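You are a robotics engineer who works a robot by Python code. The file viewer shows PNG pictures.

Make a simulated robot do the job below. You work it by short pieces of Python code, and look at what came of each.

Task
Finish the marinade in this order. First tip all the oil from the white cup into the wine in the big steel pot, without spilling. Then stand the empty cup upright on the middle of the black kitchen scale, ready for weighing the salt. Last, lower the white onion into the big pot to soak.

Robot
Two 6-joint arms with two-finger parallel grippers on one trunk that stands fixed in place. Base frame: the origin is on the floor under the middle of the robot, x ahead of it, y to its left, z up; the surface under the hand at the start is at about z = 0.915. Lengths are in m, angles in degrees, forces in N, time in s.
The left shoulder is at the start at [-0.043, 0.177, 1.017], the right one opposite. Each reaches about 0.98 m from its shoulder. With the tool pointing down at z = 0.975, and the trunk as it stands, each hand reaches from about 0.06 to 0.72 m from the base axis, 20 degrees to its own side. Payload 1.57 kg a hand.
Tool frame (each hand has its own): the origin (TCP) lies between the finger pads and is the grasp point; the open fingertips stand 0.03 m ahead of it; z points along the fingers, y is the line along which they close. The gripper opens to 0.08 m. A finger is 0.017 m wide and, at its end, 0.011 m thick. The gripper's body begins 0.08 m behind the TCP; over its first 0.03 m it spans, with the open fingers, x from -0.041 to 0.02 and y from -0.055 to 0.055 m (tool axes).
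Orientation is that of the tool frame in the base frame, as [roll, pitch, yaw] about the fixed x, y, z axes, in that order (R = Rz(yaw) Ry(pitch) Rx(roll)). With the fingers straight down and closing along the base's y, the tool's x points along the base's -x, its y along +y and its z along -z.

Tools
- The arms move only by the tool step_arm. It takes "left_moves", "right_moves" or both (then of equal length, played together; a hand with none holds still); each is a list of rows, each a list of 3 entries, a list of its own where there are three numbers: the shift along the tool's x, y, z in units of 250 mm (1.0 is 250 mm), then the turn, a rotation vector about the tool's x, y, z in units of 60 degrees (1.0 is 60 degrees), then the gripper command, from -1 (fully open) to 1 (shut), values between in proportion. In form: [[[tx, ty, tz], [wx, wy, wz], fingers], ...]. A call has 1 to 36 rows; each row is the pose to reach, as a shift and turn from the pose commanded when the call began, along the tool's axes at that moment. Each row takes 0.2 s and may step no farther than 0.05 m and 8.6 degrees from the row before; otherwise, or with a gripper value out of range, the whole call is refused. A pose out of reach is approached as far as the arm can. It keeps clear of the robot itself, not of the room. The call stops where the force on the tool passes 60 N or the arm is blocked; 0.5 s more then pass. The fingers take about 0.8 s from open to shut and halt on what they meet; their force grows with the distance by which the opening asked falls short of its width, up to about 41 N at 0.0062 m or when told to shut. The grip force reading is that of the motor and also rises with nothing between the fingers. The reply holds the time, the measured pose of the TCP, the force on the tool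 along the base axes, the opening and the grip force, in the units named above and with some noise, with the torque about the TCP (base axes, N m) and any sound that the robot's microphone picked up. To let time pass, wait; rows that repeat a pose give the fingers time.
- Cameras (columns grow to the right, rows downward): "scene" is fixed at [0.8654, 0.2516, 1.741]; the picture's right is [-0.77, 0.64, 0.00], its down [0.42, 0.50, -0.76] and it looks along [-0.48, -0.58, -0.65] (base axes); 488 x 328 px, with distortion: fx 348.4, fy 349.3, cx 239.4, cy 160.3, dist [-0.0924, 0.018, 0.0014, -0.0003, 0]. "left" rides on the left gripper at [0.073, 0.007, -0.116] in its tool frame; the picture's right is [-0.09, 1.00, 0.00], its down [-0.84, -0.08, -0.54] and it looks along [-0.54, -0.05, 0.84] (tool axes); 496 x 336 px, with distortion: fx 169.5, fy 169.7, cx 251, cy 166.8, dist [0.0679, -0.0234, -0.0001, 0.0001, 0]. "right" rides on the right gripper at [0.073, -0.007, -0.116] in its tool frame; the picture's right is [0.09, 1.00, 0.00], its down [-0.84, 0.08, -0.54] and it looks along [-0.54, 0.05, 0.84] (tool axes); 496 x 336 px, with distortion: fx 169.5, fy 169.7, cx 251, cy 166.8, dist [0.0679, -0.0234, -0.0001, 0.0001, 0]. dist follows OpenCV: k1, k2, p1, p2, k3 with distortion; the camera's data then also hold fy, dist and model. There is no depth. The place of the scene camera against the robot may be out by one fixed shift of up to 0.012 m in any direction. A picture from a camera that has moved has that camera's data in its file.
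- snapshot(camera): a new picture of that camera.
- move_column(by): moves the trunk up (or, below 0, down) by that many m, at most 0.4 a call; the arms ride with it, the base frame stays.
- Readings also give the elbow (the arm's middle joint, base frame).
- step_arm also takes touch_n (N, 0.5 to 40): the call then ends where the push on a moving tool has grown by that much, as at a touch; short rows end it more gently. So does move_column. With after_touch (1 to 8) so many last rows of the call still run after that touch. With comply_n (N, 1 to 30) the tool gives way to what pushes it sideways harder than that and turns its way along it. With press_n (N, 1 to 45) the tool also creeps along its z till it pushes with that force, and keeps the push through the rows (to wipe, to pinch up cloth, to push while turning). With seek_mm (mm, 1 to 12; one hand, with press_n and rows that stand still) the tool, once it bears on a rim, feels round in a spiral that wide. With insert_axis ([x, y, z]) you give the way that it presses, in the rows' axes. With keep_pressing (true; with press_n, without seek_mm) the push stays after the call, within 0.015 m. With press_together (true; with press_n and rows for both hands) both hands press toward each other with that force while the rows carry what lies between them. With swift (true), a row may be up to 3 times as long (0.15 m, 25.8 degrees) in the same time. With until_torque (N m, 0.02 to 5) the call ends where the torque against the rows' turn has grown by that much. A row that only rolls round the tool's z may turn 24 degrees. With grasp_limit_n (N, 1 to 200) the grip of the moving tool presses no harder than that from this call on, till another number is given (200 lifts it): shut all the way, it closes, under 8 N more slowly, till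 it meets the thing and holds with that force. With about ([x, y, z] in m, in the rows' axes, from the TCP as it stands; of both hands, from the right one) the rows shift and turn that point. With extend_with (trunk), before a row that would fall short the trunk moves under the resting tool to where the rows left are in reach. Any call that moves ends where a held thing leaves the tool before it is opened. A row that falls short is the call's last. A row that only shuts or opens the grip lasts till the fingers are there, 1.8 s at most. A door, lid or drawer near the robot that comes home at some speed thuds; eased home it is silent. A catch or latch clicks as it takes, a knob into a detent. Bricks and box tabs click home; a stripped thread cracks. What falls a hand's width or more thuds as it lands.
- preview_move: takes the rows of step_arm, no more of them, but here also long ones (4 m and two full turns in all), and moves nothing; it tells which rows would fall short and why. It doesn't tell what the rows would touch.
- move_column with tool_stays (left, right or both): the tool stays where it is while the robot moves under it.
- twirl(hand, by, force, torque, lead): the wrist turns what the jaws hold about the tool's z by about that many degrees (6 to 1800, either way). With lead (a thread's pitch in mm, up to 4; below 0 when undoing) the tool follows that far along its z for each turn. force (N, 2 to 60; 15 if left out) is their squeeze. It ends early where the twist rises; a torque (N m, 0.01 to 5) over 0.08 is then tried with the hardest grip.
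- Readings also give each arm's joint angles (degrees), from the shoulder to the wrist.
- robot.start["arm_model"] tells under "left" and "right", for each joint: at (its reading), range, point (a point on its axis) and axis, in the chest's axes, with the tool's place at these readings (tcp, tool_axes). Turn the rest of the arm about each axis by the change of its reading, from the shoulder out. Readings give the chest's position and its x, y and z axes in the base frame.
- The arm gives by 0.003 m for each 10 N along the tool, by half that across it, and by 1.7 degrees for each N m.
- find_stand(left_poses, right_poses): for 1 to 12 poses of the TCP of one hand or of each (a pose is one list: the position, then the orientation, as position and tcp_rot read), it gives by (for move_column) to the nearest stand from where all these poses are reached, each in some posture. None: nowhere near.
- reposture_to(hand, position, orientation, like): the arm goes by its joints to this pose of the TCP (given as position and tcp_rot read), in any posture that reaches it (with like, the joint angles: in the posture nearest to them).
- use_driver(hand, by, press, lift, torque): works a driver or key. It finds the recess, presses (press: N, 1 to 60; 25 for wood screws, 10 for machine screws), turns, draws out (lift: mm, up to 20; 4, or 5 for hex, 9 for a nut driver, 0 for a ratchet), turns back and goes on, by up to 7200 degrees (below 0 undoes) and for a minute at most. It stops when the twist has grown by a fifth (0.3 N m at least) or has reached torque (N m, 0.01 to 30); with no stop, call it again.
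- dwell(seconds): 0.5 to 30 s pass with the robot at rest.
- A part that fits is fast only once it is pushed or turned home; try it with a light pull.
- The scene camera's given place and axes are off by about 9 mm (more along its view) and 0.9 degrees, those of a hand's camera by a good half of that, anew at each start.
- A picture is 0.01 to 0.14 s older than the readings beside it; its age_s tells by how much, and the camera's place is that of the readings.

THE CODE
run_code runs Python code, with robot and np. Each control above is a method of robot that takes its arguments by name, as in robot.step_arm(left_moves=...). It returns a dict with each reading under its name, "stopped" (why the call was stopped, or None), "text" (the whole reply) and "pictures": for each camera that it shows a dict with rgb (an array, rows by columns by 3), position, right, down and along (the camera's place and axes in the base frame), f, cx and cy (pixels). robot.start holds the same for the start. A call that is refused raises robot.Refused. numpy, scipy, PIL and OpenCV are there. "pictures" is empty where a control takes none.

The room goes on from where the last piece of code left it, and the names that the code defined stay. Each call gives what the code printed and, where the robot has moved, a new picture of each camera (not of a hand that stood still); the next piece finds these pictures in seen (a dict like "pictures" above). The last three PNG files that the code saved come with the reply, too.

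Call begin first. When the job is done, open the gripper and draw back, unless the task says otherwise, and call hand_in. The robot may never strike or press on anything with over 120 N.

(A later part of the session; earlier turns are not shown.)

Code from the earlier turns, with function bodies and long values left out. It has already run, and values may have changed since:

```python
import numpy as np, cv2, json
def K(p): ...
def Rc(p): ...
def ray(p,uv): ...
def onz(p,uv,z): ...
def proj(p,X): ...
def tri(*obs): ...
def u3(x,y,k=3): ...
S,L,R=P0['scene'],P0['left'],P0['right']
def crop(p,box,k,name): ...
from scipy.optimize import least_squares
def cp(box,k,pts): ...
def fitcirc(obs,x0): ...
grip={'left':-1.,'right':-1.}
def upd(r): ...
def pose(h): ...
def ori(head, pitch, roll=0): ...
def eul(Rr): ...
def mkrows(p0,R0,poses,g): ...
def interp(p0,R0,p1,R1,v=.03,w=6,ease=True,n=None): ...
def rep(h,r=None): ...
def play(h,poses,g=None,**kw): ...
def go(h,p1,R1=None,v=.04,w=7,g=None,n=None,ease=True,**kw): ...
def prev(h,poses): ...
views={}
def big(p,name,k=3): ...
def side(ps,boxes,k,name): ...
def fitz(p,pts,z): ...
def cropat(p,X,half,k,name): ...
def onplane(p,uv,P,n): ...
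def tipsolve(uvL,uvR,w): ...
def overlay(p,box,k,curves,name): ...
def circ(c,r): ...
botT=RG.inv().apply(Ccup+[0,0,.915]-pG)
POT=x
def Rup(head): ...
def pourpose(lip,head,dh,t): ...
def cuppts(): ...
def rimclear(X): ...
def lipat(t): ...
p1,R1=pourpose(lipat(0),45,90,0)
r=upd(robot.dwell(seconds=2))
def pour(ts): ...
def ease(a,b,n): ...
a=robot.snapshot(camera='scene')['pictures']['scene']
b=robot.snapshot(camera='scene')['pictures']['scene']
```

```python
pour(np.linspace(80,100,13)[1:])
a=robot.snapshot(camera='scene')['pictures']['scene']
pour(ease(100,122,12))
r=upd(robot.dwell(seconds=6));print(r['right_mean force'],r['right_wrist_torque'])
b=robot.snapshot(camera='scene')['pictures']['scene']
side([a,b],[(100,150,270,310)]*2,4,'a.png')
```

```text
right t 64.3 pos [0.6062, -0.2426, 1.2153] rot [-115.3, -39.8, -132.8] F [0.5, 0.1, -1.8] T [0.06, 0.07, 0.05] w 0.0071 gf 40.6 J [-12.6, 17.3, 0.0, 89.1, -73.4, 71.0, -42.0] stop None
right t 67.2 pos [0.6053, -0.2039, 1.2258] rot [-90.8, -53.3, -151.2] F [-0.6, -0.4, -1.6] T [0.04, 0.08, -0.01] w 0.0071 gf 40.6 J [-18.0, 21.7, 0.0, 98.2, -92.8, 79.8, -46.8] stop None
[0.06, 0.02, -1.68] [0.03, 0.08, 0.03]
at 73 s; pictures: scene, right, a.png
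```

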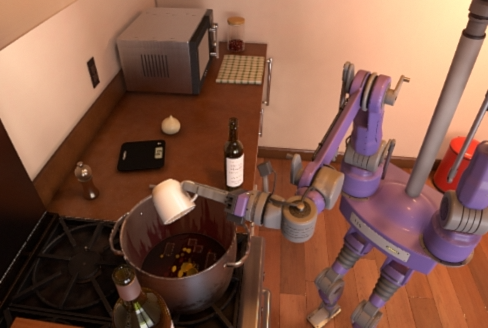

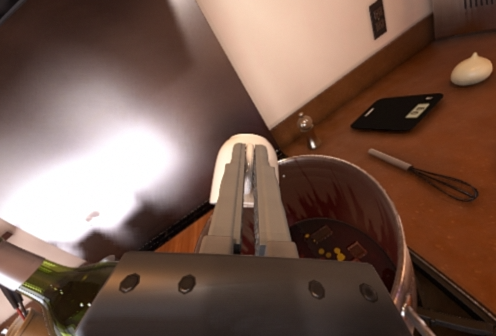

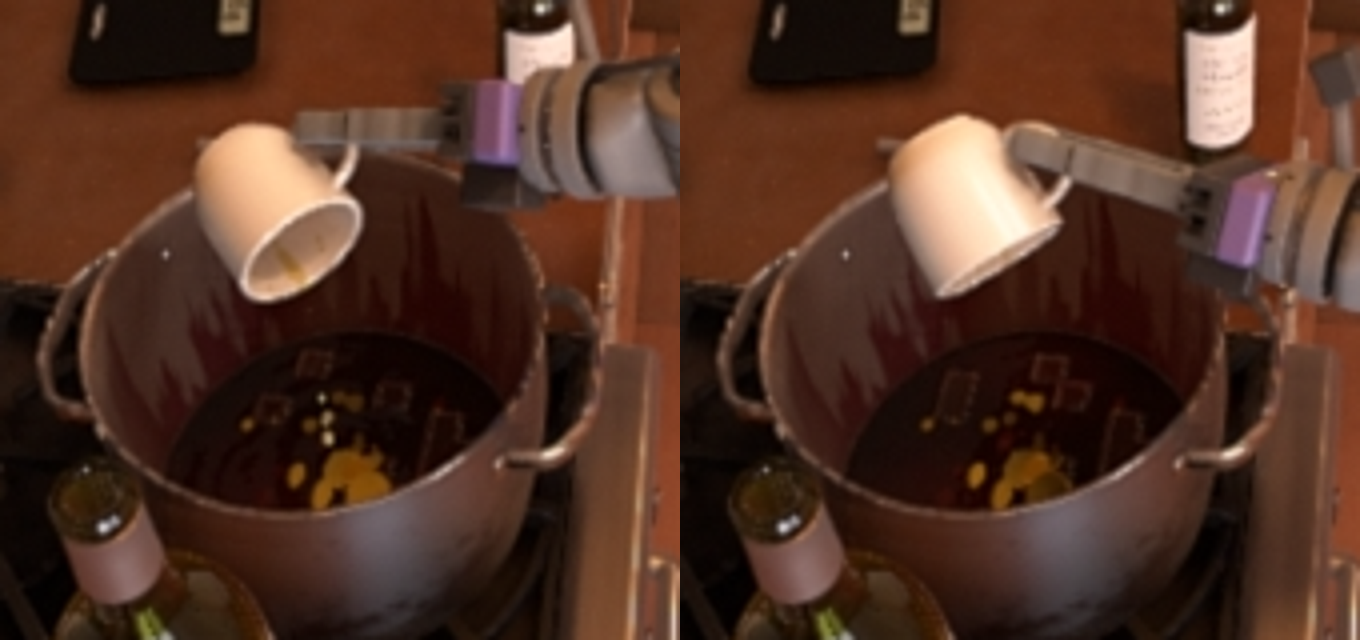

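```python
r=upd(robot.dwell(seconds=6));print(r['right_mean force'])
pour(ease(122,42,26))
r=upd(robot.dwell(seconds=3));print(r['right_mean force'])
crop(robot.snapshot(camera='scene')['pictures']['scene'],(100,150,270,310),6,'a.png')
views['v13']=robot.snapshot(camera='right')['pictures']['right']
crop(views['v13'],(190,80,420,260),5,'b.png')
```

```text
[-0.04, -0.08, -1.66]
right t 84.8 pos [0.604, -0.3123, 1.2034] rot [-151.1, 8.2, -121.7] F [0.5, 0.3, -1.8] T [-0.05, 0.07, -0.01] w 0.0071 gf 41.6 J [12.0, 18.3, 0.0, 69.1, -1.8, 53.5, -67.0] stop None
[-0.04, -0.2, -1.73]
at 88 s; pictures: scene, right, a.png, b.png
```

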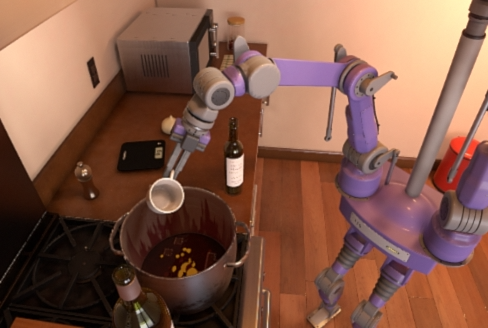

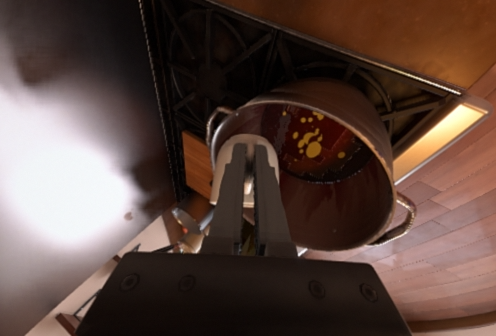

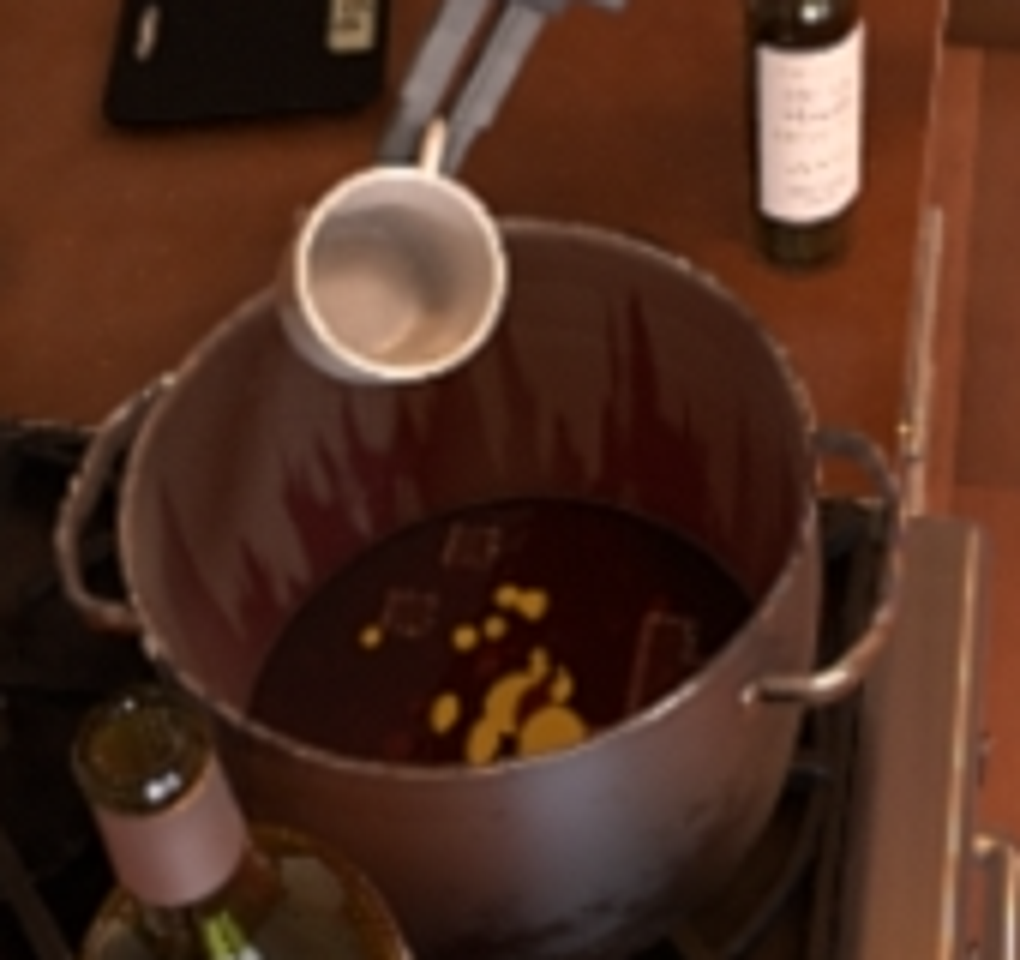

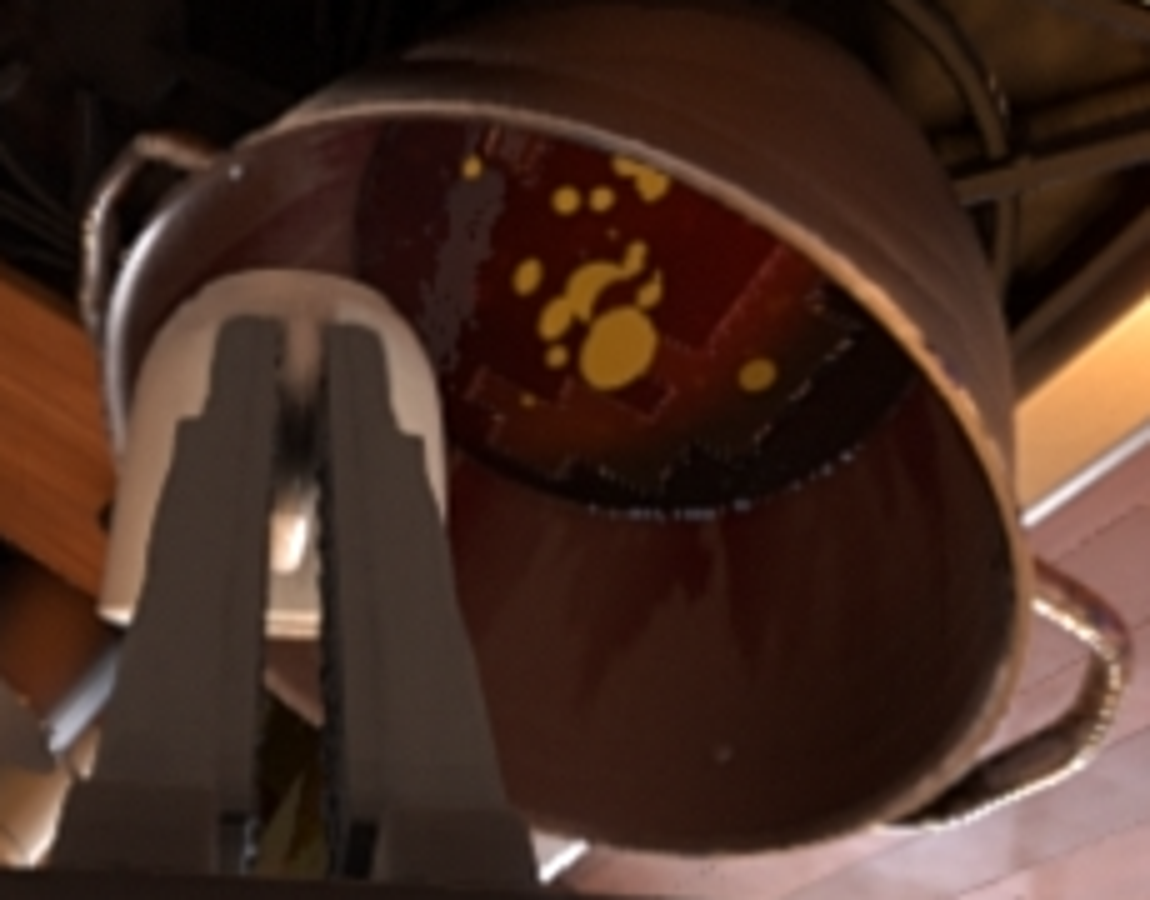

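```python
pour(ease(42,0,12))
go('right',[.57,-.36,1.25],Rup(5),v=.03,w=6)
prev('right',[([.48,-.52,1.25],Rup(-25)),([.43,-.62,1.22],Rup(-25)),([.456,-.688,1.1],Rup(-25)),([.456,-.688,.98],Rup(-25))])
go('right',[.48,-.54,1.25],Rup(-25),v=.03,w=6)
views['w1']=robot.snapshot(camera='right')['pictures']['right']
go('right',[.43,-.64,1.20],Rup(-25),v=.03,w=6)
views['w2']=robot.snapshot(camera='right')['pictures']['right']
big(views['w1'],'a.png');big(views['w2'],'b.png')
```

```text
right t 90.4 pos [0.6046, -0.3158, 1.2103] rot [-179.9, 41.8, -135.1] F [0.2, 0.2, -2.2] T [-0.09, 0.07, 0.02] w 0.0071 gf 40.6 J [26.0, 27.1, 0.0, 68.9, 44.2, 72.7, -79.7] stop None
right t 93.1 pos [0.571, -0.3613, 1.2509] rot [-179.7, 41.8, -174.6] F [0.0, 0.1, -0.8] T [0.0, 0.11, -0.02] w 0.0071 gf 40.8 J [25.3, 10.9, 0.0, 69.1, 29.4, 49.3, -42.0] stop None
every row is in reach
right t 95.8 pos [0.4782, -0.5403, 1.2505] rot [-179.8, 42.1, 155.0] F [0.0, -0.4, -1.1] T [0.01, 0.09, 0.02] w 0.0071 gf 40.7 J [41.6, 8.7, 0.0, 71.6, 20.1, 45.1, -23.7] stop None
right t 97.7 pos [0.4287, -0.6389, 1.1975] rot [-179.8, 42.2, 155.1] F [0.6, -0.7, -2.2] T [0.07, 0.09, -0.01] w 0.0071 gf 42.0 J [53.5, 14.2, 0.0, 81.0, 30.1, 50.2, -38.5] stop None
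at 98 s; pictures: scene, right, a.png, b.png
```

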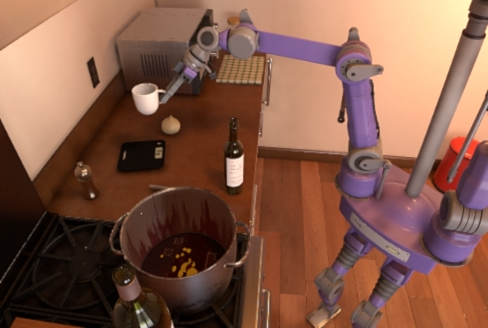

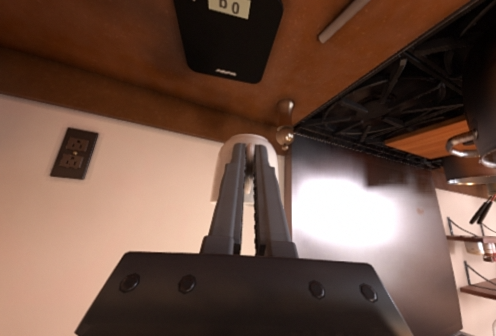

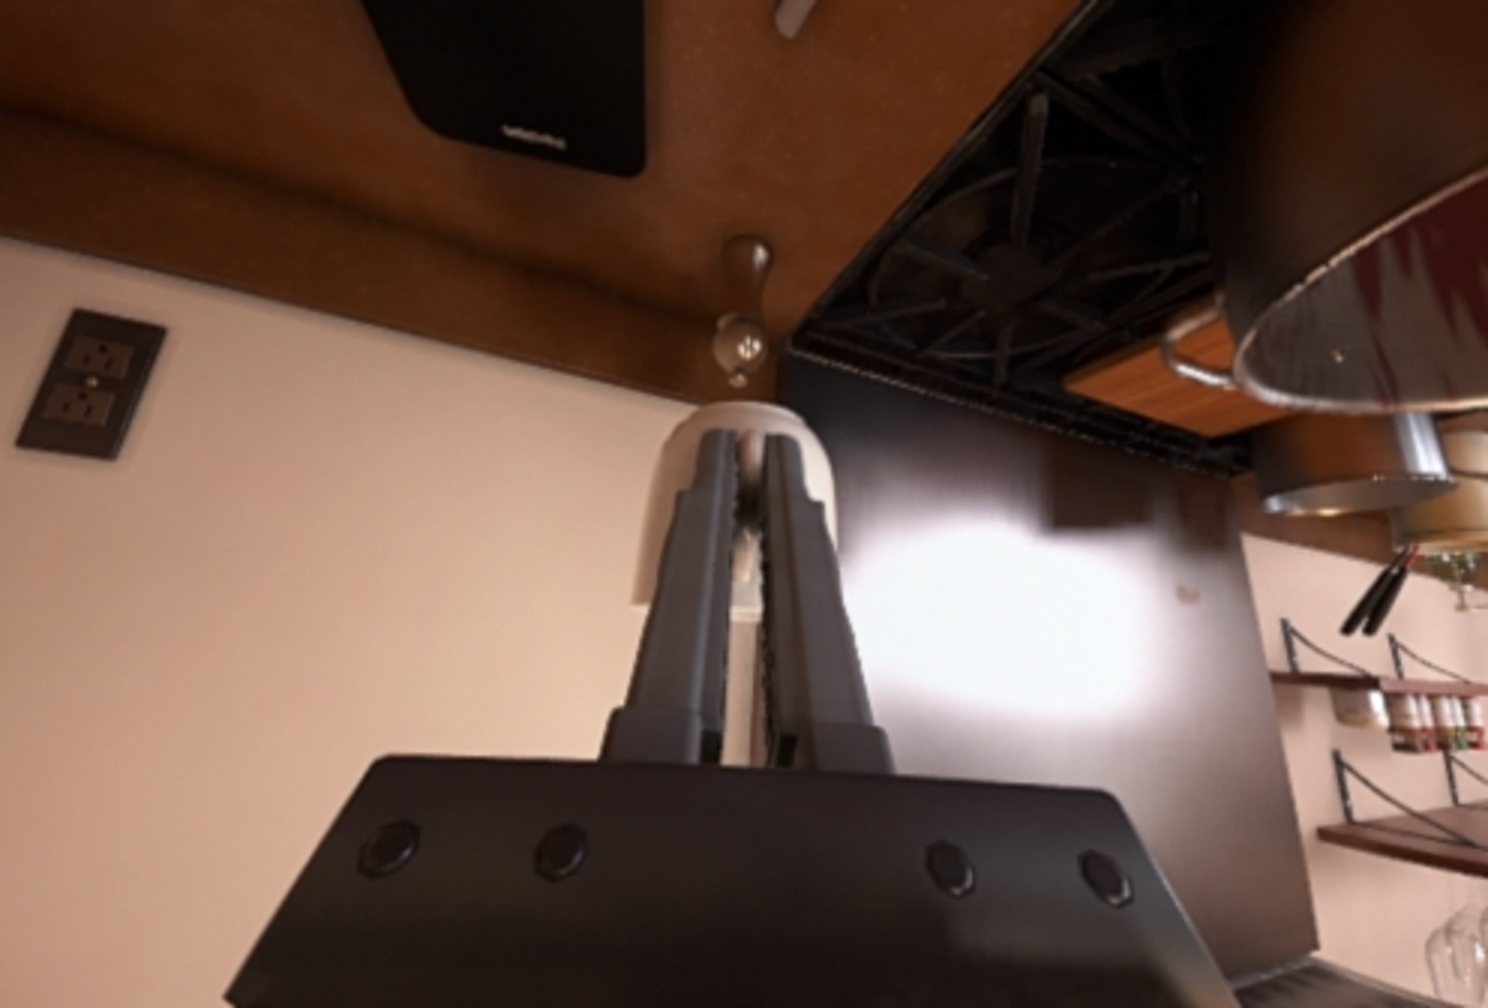

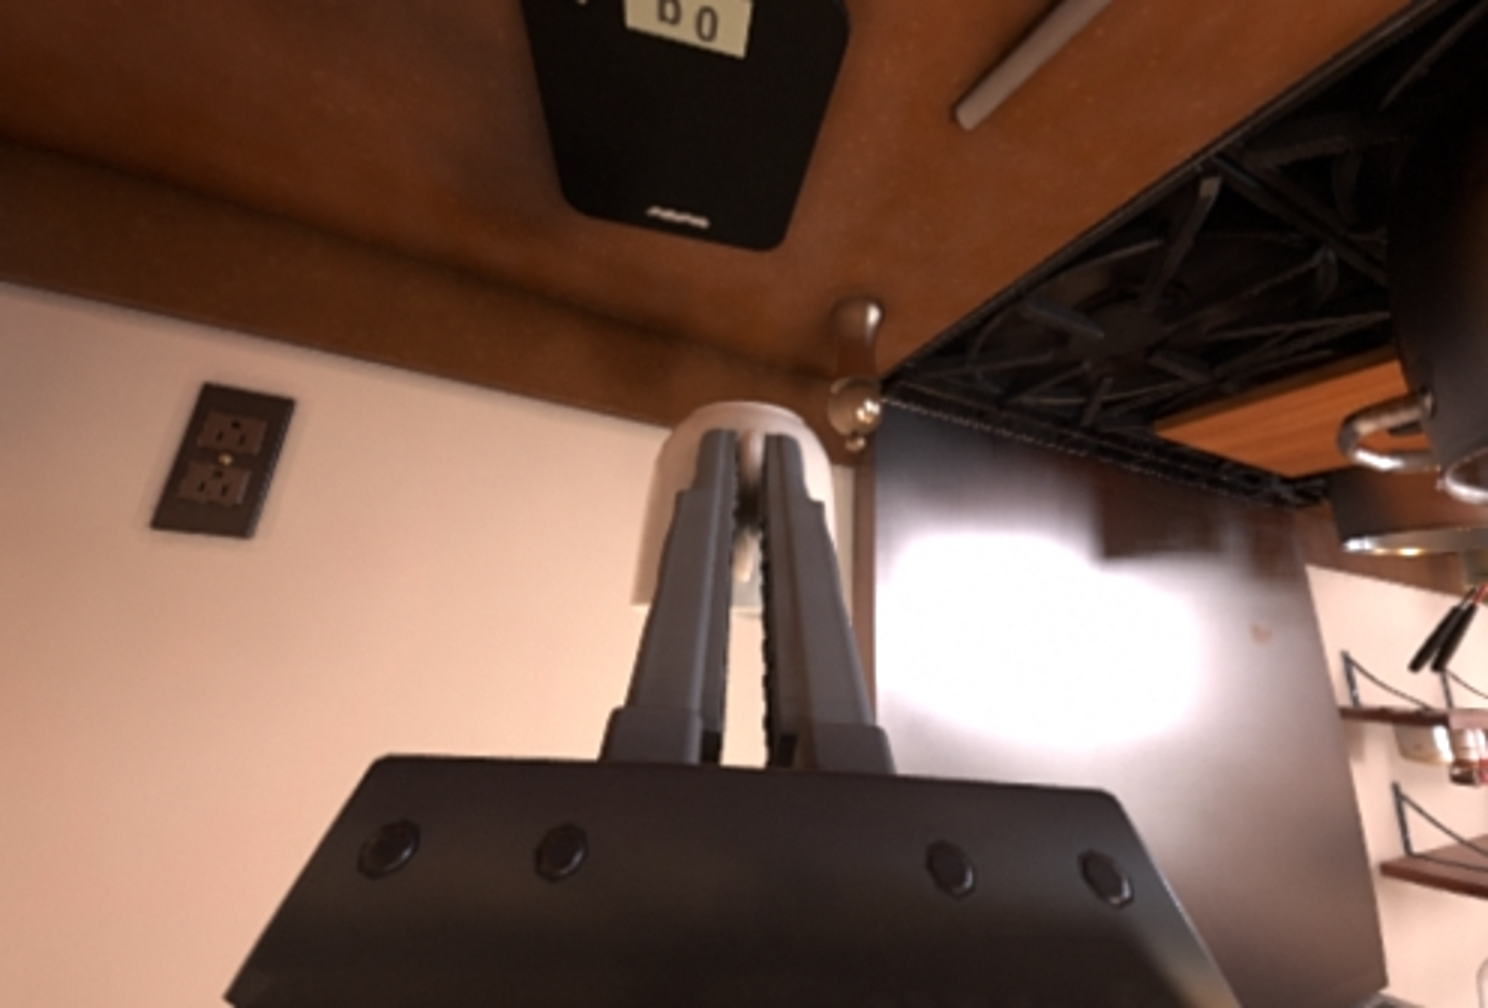

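```python
go('right',[.39,-.655,1.12],Rup(-25),v=.03,w=6)
views['w3']=robot.snapshot(camera='right')['pictures']['right']
go('right',[.42,-.675,1.06],Rup(-25),v=.03,w=6)
views['w4']=robot.snapshot(camera='right')['pictures']['right']
crop(views['w3'],(170,10,330,140),7,'a.png');crop(views['w4'],(160,20,340,150),7,'b.png')
```

```text
right t 99.2 pos [0.3907, -0.6562, 1.1192] rot [-179.7, 41.8, 154.9] F [-1.1, 0.2, -1.4] T [0.05, 0.1, 0.02] w 0.0071 gf 40.9 J [57.4, 13.2, 0.0, 96.2, 32.6, 52.4, -42.6] stop None
right t 100.4 pos [0.421, -0.6756, 1.0605] rot [-179.6, 41.7, 155.6] F [0.3, -0.8, -1.9] T [0.04, 0.09, 0.01] w 0.0071 gf 41.4 J [55.2, 21.3, 0.0, 103.6, 31.3, 51.5, -40.8] stop None
at 100 s; pictures: scene, right, a.png, b.png
```

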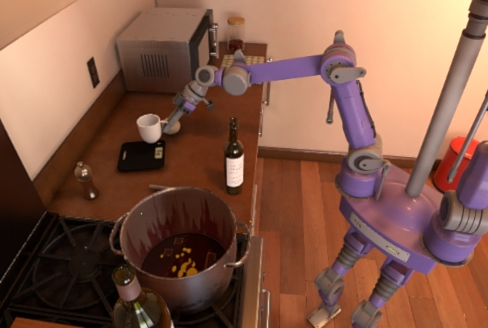

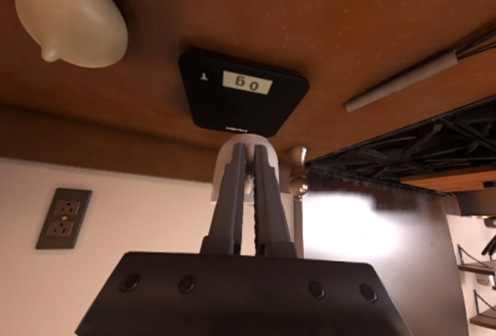

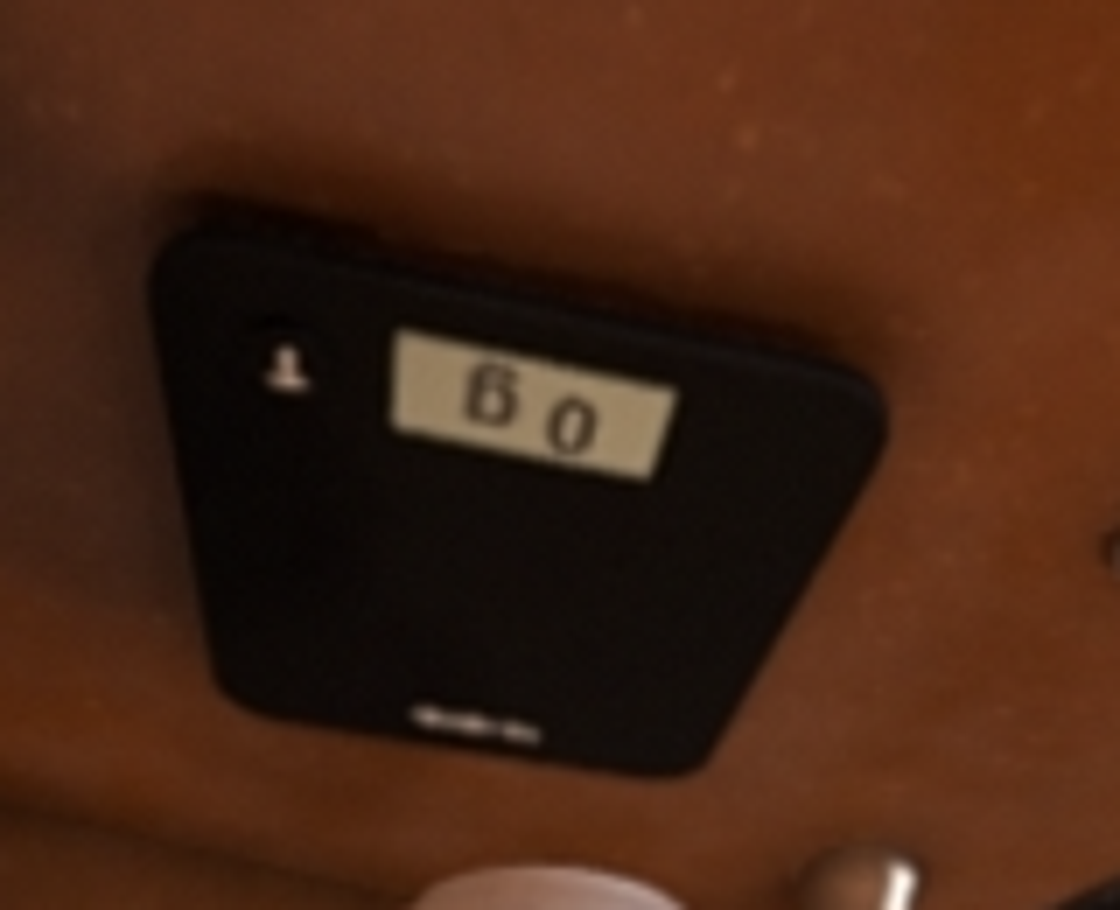

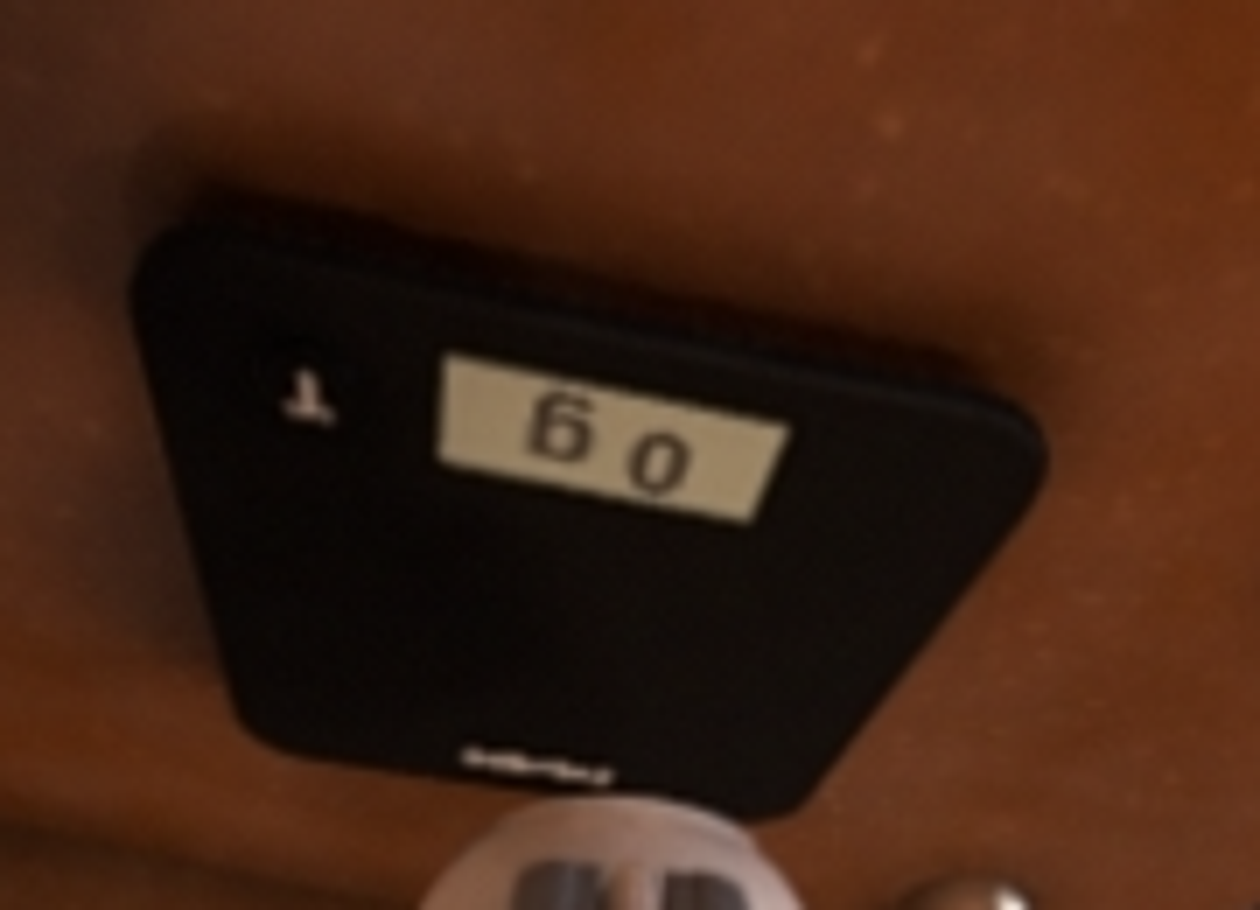

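```python
B3=(170,10);B4=(160,20)
w2,w3,w4=views['w2'],views['w3'],views['w4']
d3=cp(B3,7,[(398,328),(680,390),(650,482),(392,428),(476,724),(287,372)])
d4=cp(B4,7,[(444,352),(793,428),(750,525),(438,460),(538,767),(307,398)])
d2=[None,None,u3(744,58),u3(626,28),u3(678,217),None]
for a,b,c in zip(d3,d4,d2):
    o=[(w3,a),(w4,b)]+([(w2,c)] if c else [])
    print(tri(*o))
print(tri((w3,d3[4]),(w4,d4[4]),(w2,d2[4]),(views['w1'],u3(534,137)),(R,u3(423,495))))
e3={'r':[(152,320),(180,480),(210,650)],'f':[(300,724),(450,750),(600,773)],'l':[(875,470),(800,605),(725,740)],'n':[(260,235),(500,282),(800,355)]}
e4={'r':[(138,335),(185,520),(230,690)],'f':[(330,762),(500,788)],'l':[(1030,500),(930,640),(830,770)],'n':[(260,232),(600,305),(940,385)]}
def fitrect(z):
    def f(x):
        u=np.array([np.cos(x[2]),np.sin(x[2])]);v=np.array([-u[1],u[0]]);r=[]
        for p,B,e in ((w3,B3,e3),(w4,B4,e4)):
            for k,pts in e.items():
                for uv in cp(B,7,pts):
                    X=onz(p,uv,z)[:2]-x[:2]
                    r.append({'f':X@u-x[3],'n':-X@u-x[3],'l':X@v-x[4],'r':-X@v-x[4]}[k])
        return r
    o=least_squares(f,[.52,-.72,-.55,.08,.08]);return o.x,np.abs(o.fun).max()
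for z in (.93,.935,.94): print(z,fitrect(z))
```

```text
(array([ 0.4412, -0.7264,  0.9332]), [0.0006, 0.0006])
(array([ 0.4777, -0.6745,  0.9297]), [0.0003, 0.0003])
(array([ 0.4896, -0.6853,  0.9396]), [0.001, 0.0006, 0.0004])
(array([ 0.4596, -0.7381,  0.9371]), [0.001, 0.0006, 0.0005])
(array([ 0.571 , -0.7704,  0.938 ]), [0.0012, 0.0004, 0.0012])
(array([ 0.4414, -0.754 ,  0.9355]), [0.0007, 0.0007])
(array([ 0.5759, -0.7728,  0.935 ]), [0.0011, 0.0003, 0.0021, 0.0023, 0.0034])
0.93 (array([ 0.5225, -0.7402, -0.5516,  0.0883,  0.0837]), np.float64(0.00117230945942004))
0.935 (array([ 0.5165, -0.7371, -0.5527,  0.0861,  0.0815]), np.float64(0.0015449719553745495))
0.94 (array([ 0.5104, -0.734 , -0.5538,  0.0839,  0.0794]), np.float64(0.0020112860172489394))
at 100 s; pictures: none, as the robot has not moved
```

```python
Rs=Rup(-25);SC=np.array([.5175,-.7378,.936])
Ps=SC-Rs.apply(botT);print(Ps)
go('right',Ps+[0,0,.045],Rs,v=.02)
go('right',Ps+[0,0,.012],Rs,v=.01)
big(robot.snapshot(camera='right')['pictures']['right'],'a.png')
r=go('right',Ps+[0,0,-.008],Rs,n=14,ease=False,touch_n=2.0)
print(r['text'])
r=upd(robot.dwell(seconds=1.5));print(r['right_mean force'],r['right_wrist_torque']);rep('right')
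big(robot.snapshot(camera='right')['pictures']['right'],'b.png')
crop(robot.snapshot(camera='scene')['pictures']['scene'],(100,100,200,185),9,'c.png')
```

```text
[ 0.4579 -0.7081  0.9869]
right t 101.7 pos [0.459, -0.7064, 1.0323] rot [-179.5, 42.0, 155.2] F [-0.4, 0.1, -2.0] T [0.02, 0.1, 0.02] w 0.0071 gf 41.1 J [53.6, 30.2, 0.0, 103.6, 30.0, 50.3, -38.6] stop None
right t 103.2 pos [0.456, -0.7075, 0.9997] rot [-179.5, 42.0, 155.2] F [-0.5, -0.3, -1.8] T [0.0, 0.12, 0.0] w 0.0071 gf 41.1 J [53.6, 32.1, 0.0, 109.0, 29.9, 50.2, -38.6] stop None
right t 106.3 pos [0.4575, -0.7086, 0.986] rot [-179.9, 42.1, 155.3] F [0.6, -0.3, -1.0] T [-0.03, -0.02, -0.03] w 0.0071 gf 41.1 J [53.3, 33.5, 0.0, 110.9, 30.3, 50.3, -38.7] stop stopped in row 13 (right hand): the force on the tool changed by as much as was asked; the commanded pose now lies on the row's line, as far along as the tool got
time_s: 106.3
left_position: [0.219, 0.302, 1.3685]
left_tcp_rot: [-179.9, 0.1, -159.7]
left_ft_force: [0.5, 0.1, -0.2]
left_wrist_torque: [-0.01, -0.01, -0.03]
left_gripper_width: 0.0799
left_gripper_force: 0.0
left_joint angles: [33.1, -8.8, 0.0, 35.0, 3.8, 84.3, -13.0]
left_elbow: [-0.0457, 0.1485, 1.3624]
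right_position: [0.4575, -0.7086, 0.986]
right_tcp_rot: [-179.9, 42.1, 155.3]
right_ft_force: [0.6, -0.3, -1.0]
right_wrist_torque: [-0.03, -0.02, -0.03]
right_gripper_width: 0.0071
right_gripper_force: 41.1
right_joint angles: [53.3, 33.5, 0.0, 110.9, 30.3, 50.3, -38.7]
right_elbow: [0.1037, -0.3262, 1.2875]
right joints allow a turn about the tool's z of: [210.0, -130.0]
trunk travel left (down, up): [-0.297, 0.031]
chest position: [-0.0715, 0.0003, 1.0195]
chest axes: [[0.993, 0.0, -0.1181], [0.0, 1.0, 0.0], [0.1181, 0.0, 0.993]]
stopped in row 13 (right hand): the force on the tool changed by as much as was asked; the commanded pose now lies on the row's line, as far along as the tool got
[-0.09, -0.24, -0.15] [-0.01, -0.01, -0.01]
right t 107.8 pos [0.4576, -0.7086, 0.986] rot [-179.9, 42.1, 155.3] F [-0.3, 0.1, -0.9] T [-0.01, -0.01, -0.01] w 0.0071 gf 41.2 J [53.3, 33.4, 0.0, 110.9, 30.3, 50.3, -38.7] stop None
at 108 s; pictures: scene, right, a.png, b.png, c.png
```

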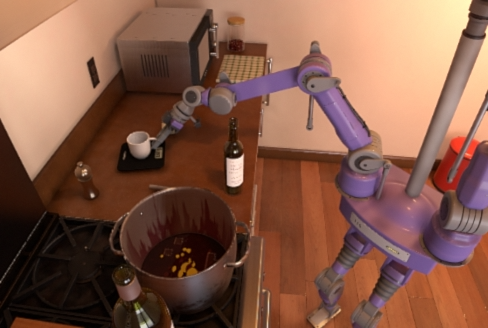

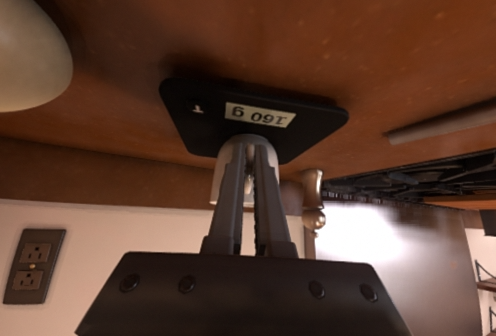

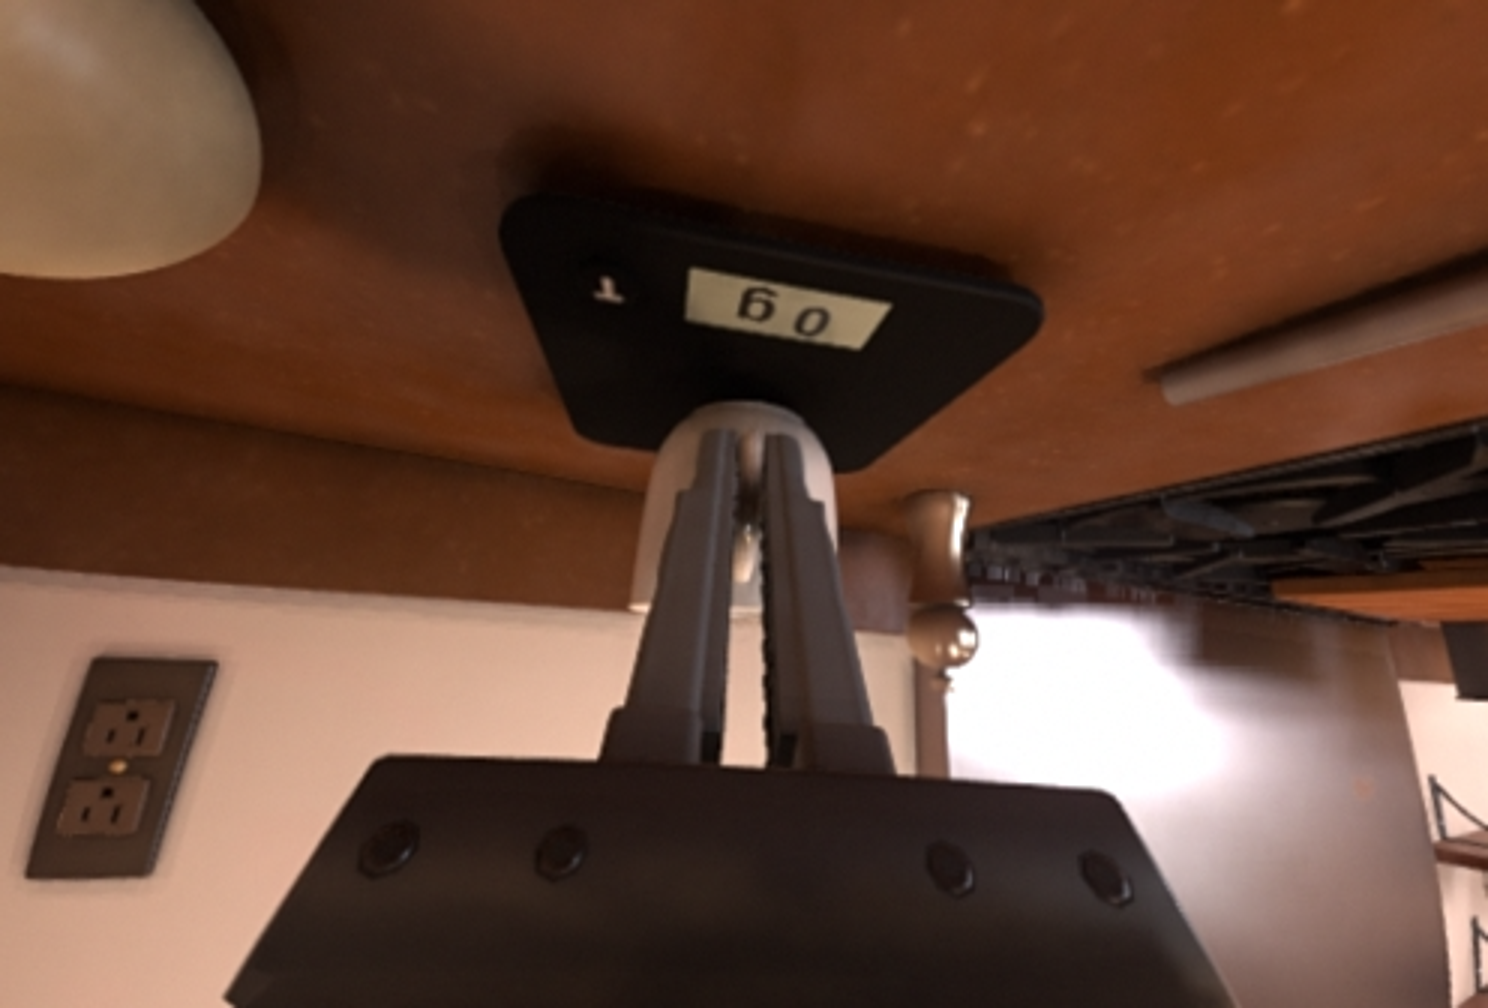

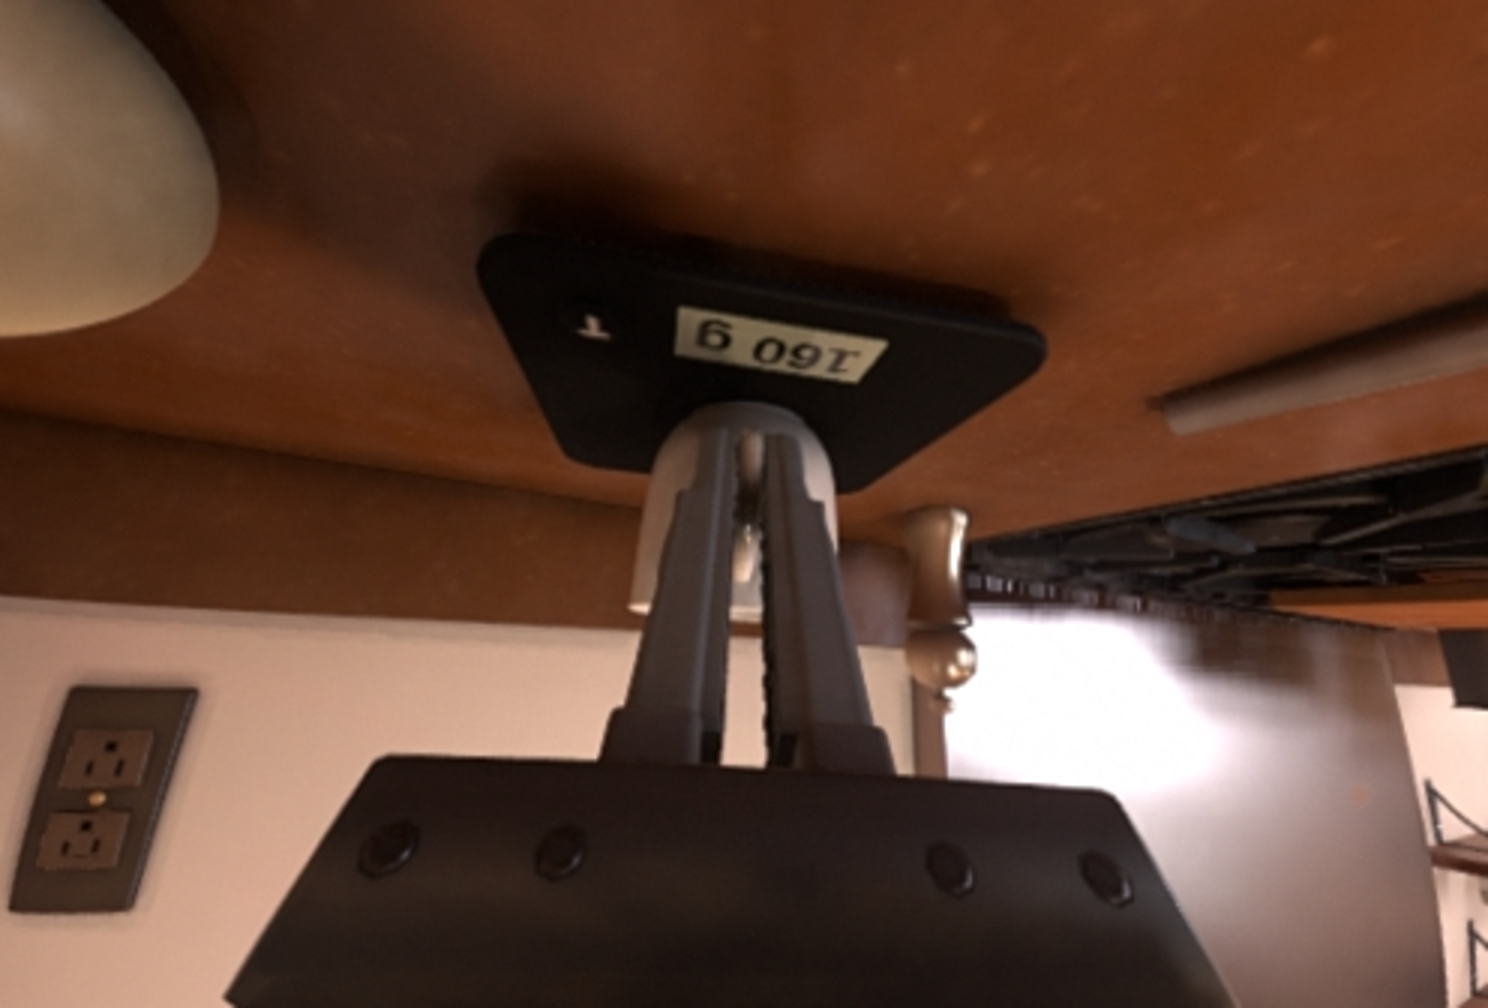

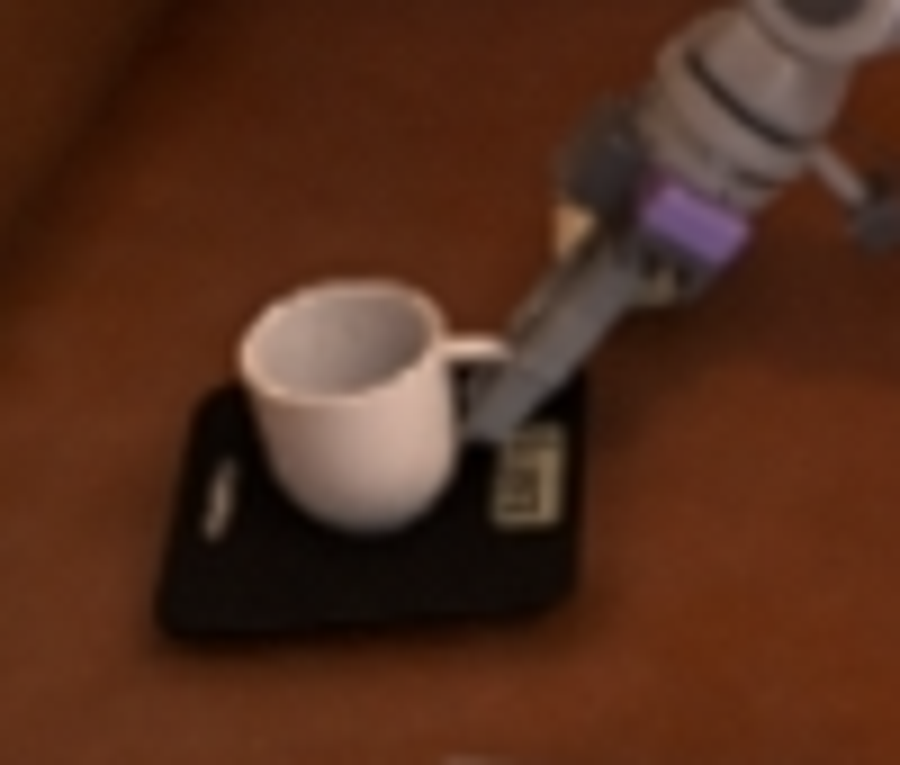

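```python
rows=[[[0,0,0],[0,0,0],g] for g in (.85,.78,.7,.55,.4,.2,.1,.1,.1)]
upd(robot.step_arm(right_moves=rows));grip['right']=.1;rep('right')
p0,R0=pose('right')
go('right',p0+R0.apply([0,0,-.09]),R0,v=.015)
views['w5']=robot.snapshot(camera='right')['pictures']['right']
go('right',[.43,-.69,1.15],ori(-35,70),g=-1)
views['w6']=robot.snapshot(camera='right')['pictures']['right']
u=np.array([np.cos(-.5527),np.sin(-.5527),0]);vv=np.array([-u[1],u[0],0]);SC0=np.array([.5155,-.7365,.936])
rect=[SC0+u*a*.0857+vv*b*.081 for a in np.linspace(-1,1,11) for b in np.linspace(-1,1,11) if abs(a)==1 or abs(b)==1]
cur=[(rect,(0,255,255)),(circ(SC0+[0,0,.081],.0396),(0,255,0))]
overlay(views['w5'],(170,40,340,180),7,cur,'a.png');overlay(views['w6'],(0,0,496,336),3,cur,'b.png')
```

```text
right t 110.1 pos [0.4575, -0.7085, 0.9862] rot [179.9, 42.0, 155.2] F [-0.4, -1.3, -0.1] T [0.03, 0.02, -0.02] w 0.0361 gf 0.0 J [53.3, 33.5, 0.0, 110.7, 30.1, 50.6, -38.5] stop None
right t 112.4 pos [0.4022, -0.6833, 1.0508] rot [179.8, 41.9, 155.2] F [0.4, -0.3, 0.5] T [0.01, 0.02, 0.02] w 0.0361 gf 0.0 J [57.3, 21.4, 0.0, 105.8, 32.8, 52.6, -42.8] stop None
right t 114.2 pos [0.4309, -0.6891, 1.1509] rot [-179.9, 19.8, 145.0] F [0.0, 0.4, -0.7] T [0.02, 0.03, 0.02] w 0.0796 gf 0.2 J [51.8, 35.4, 0.0, 70.4, 11.4, 66.8, -18.5] stop None
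at 114 s; pictures: scene, right, a.png, b.png
```

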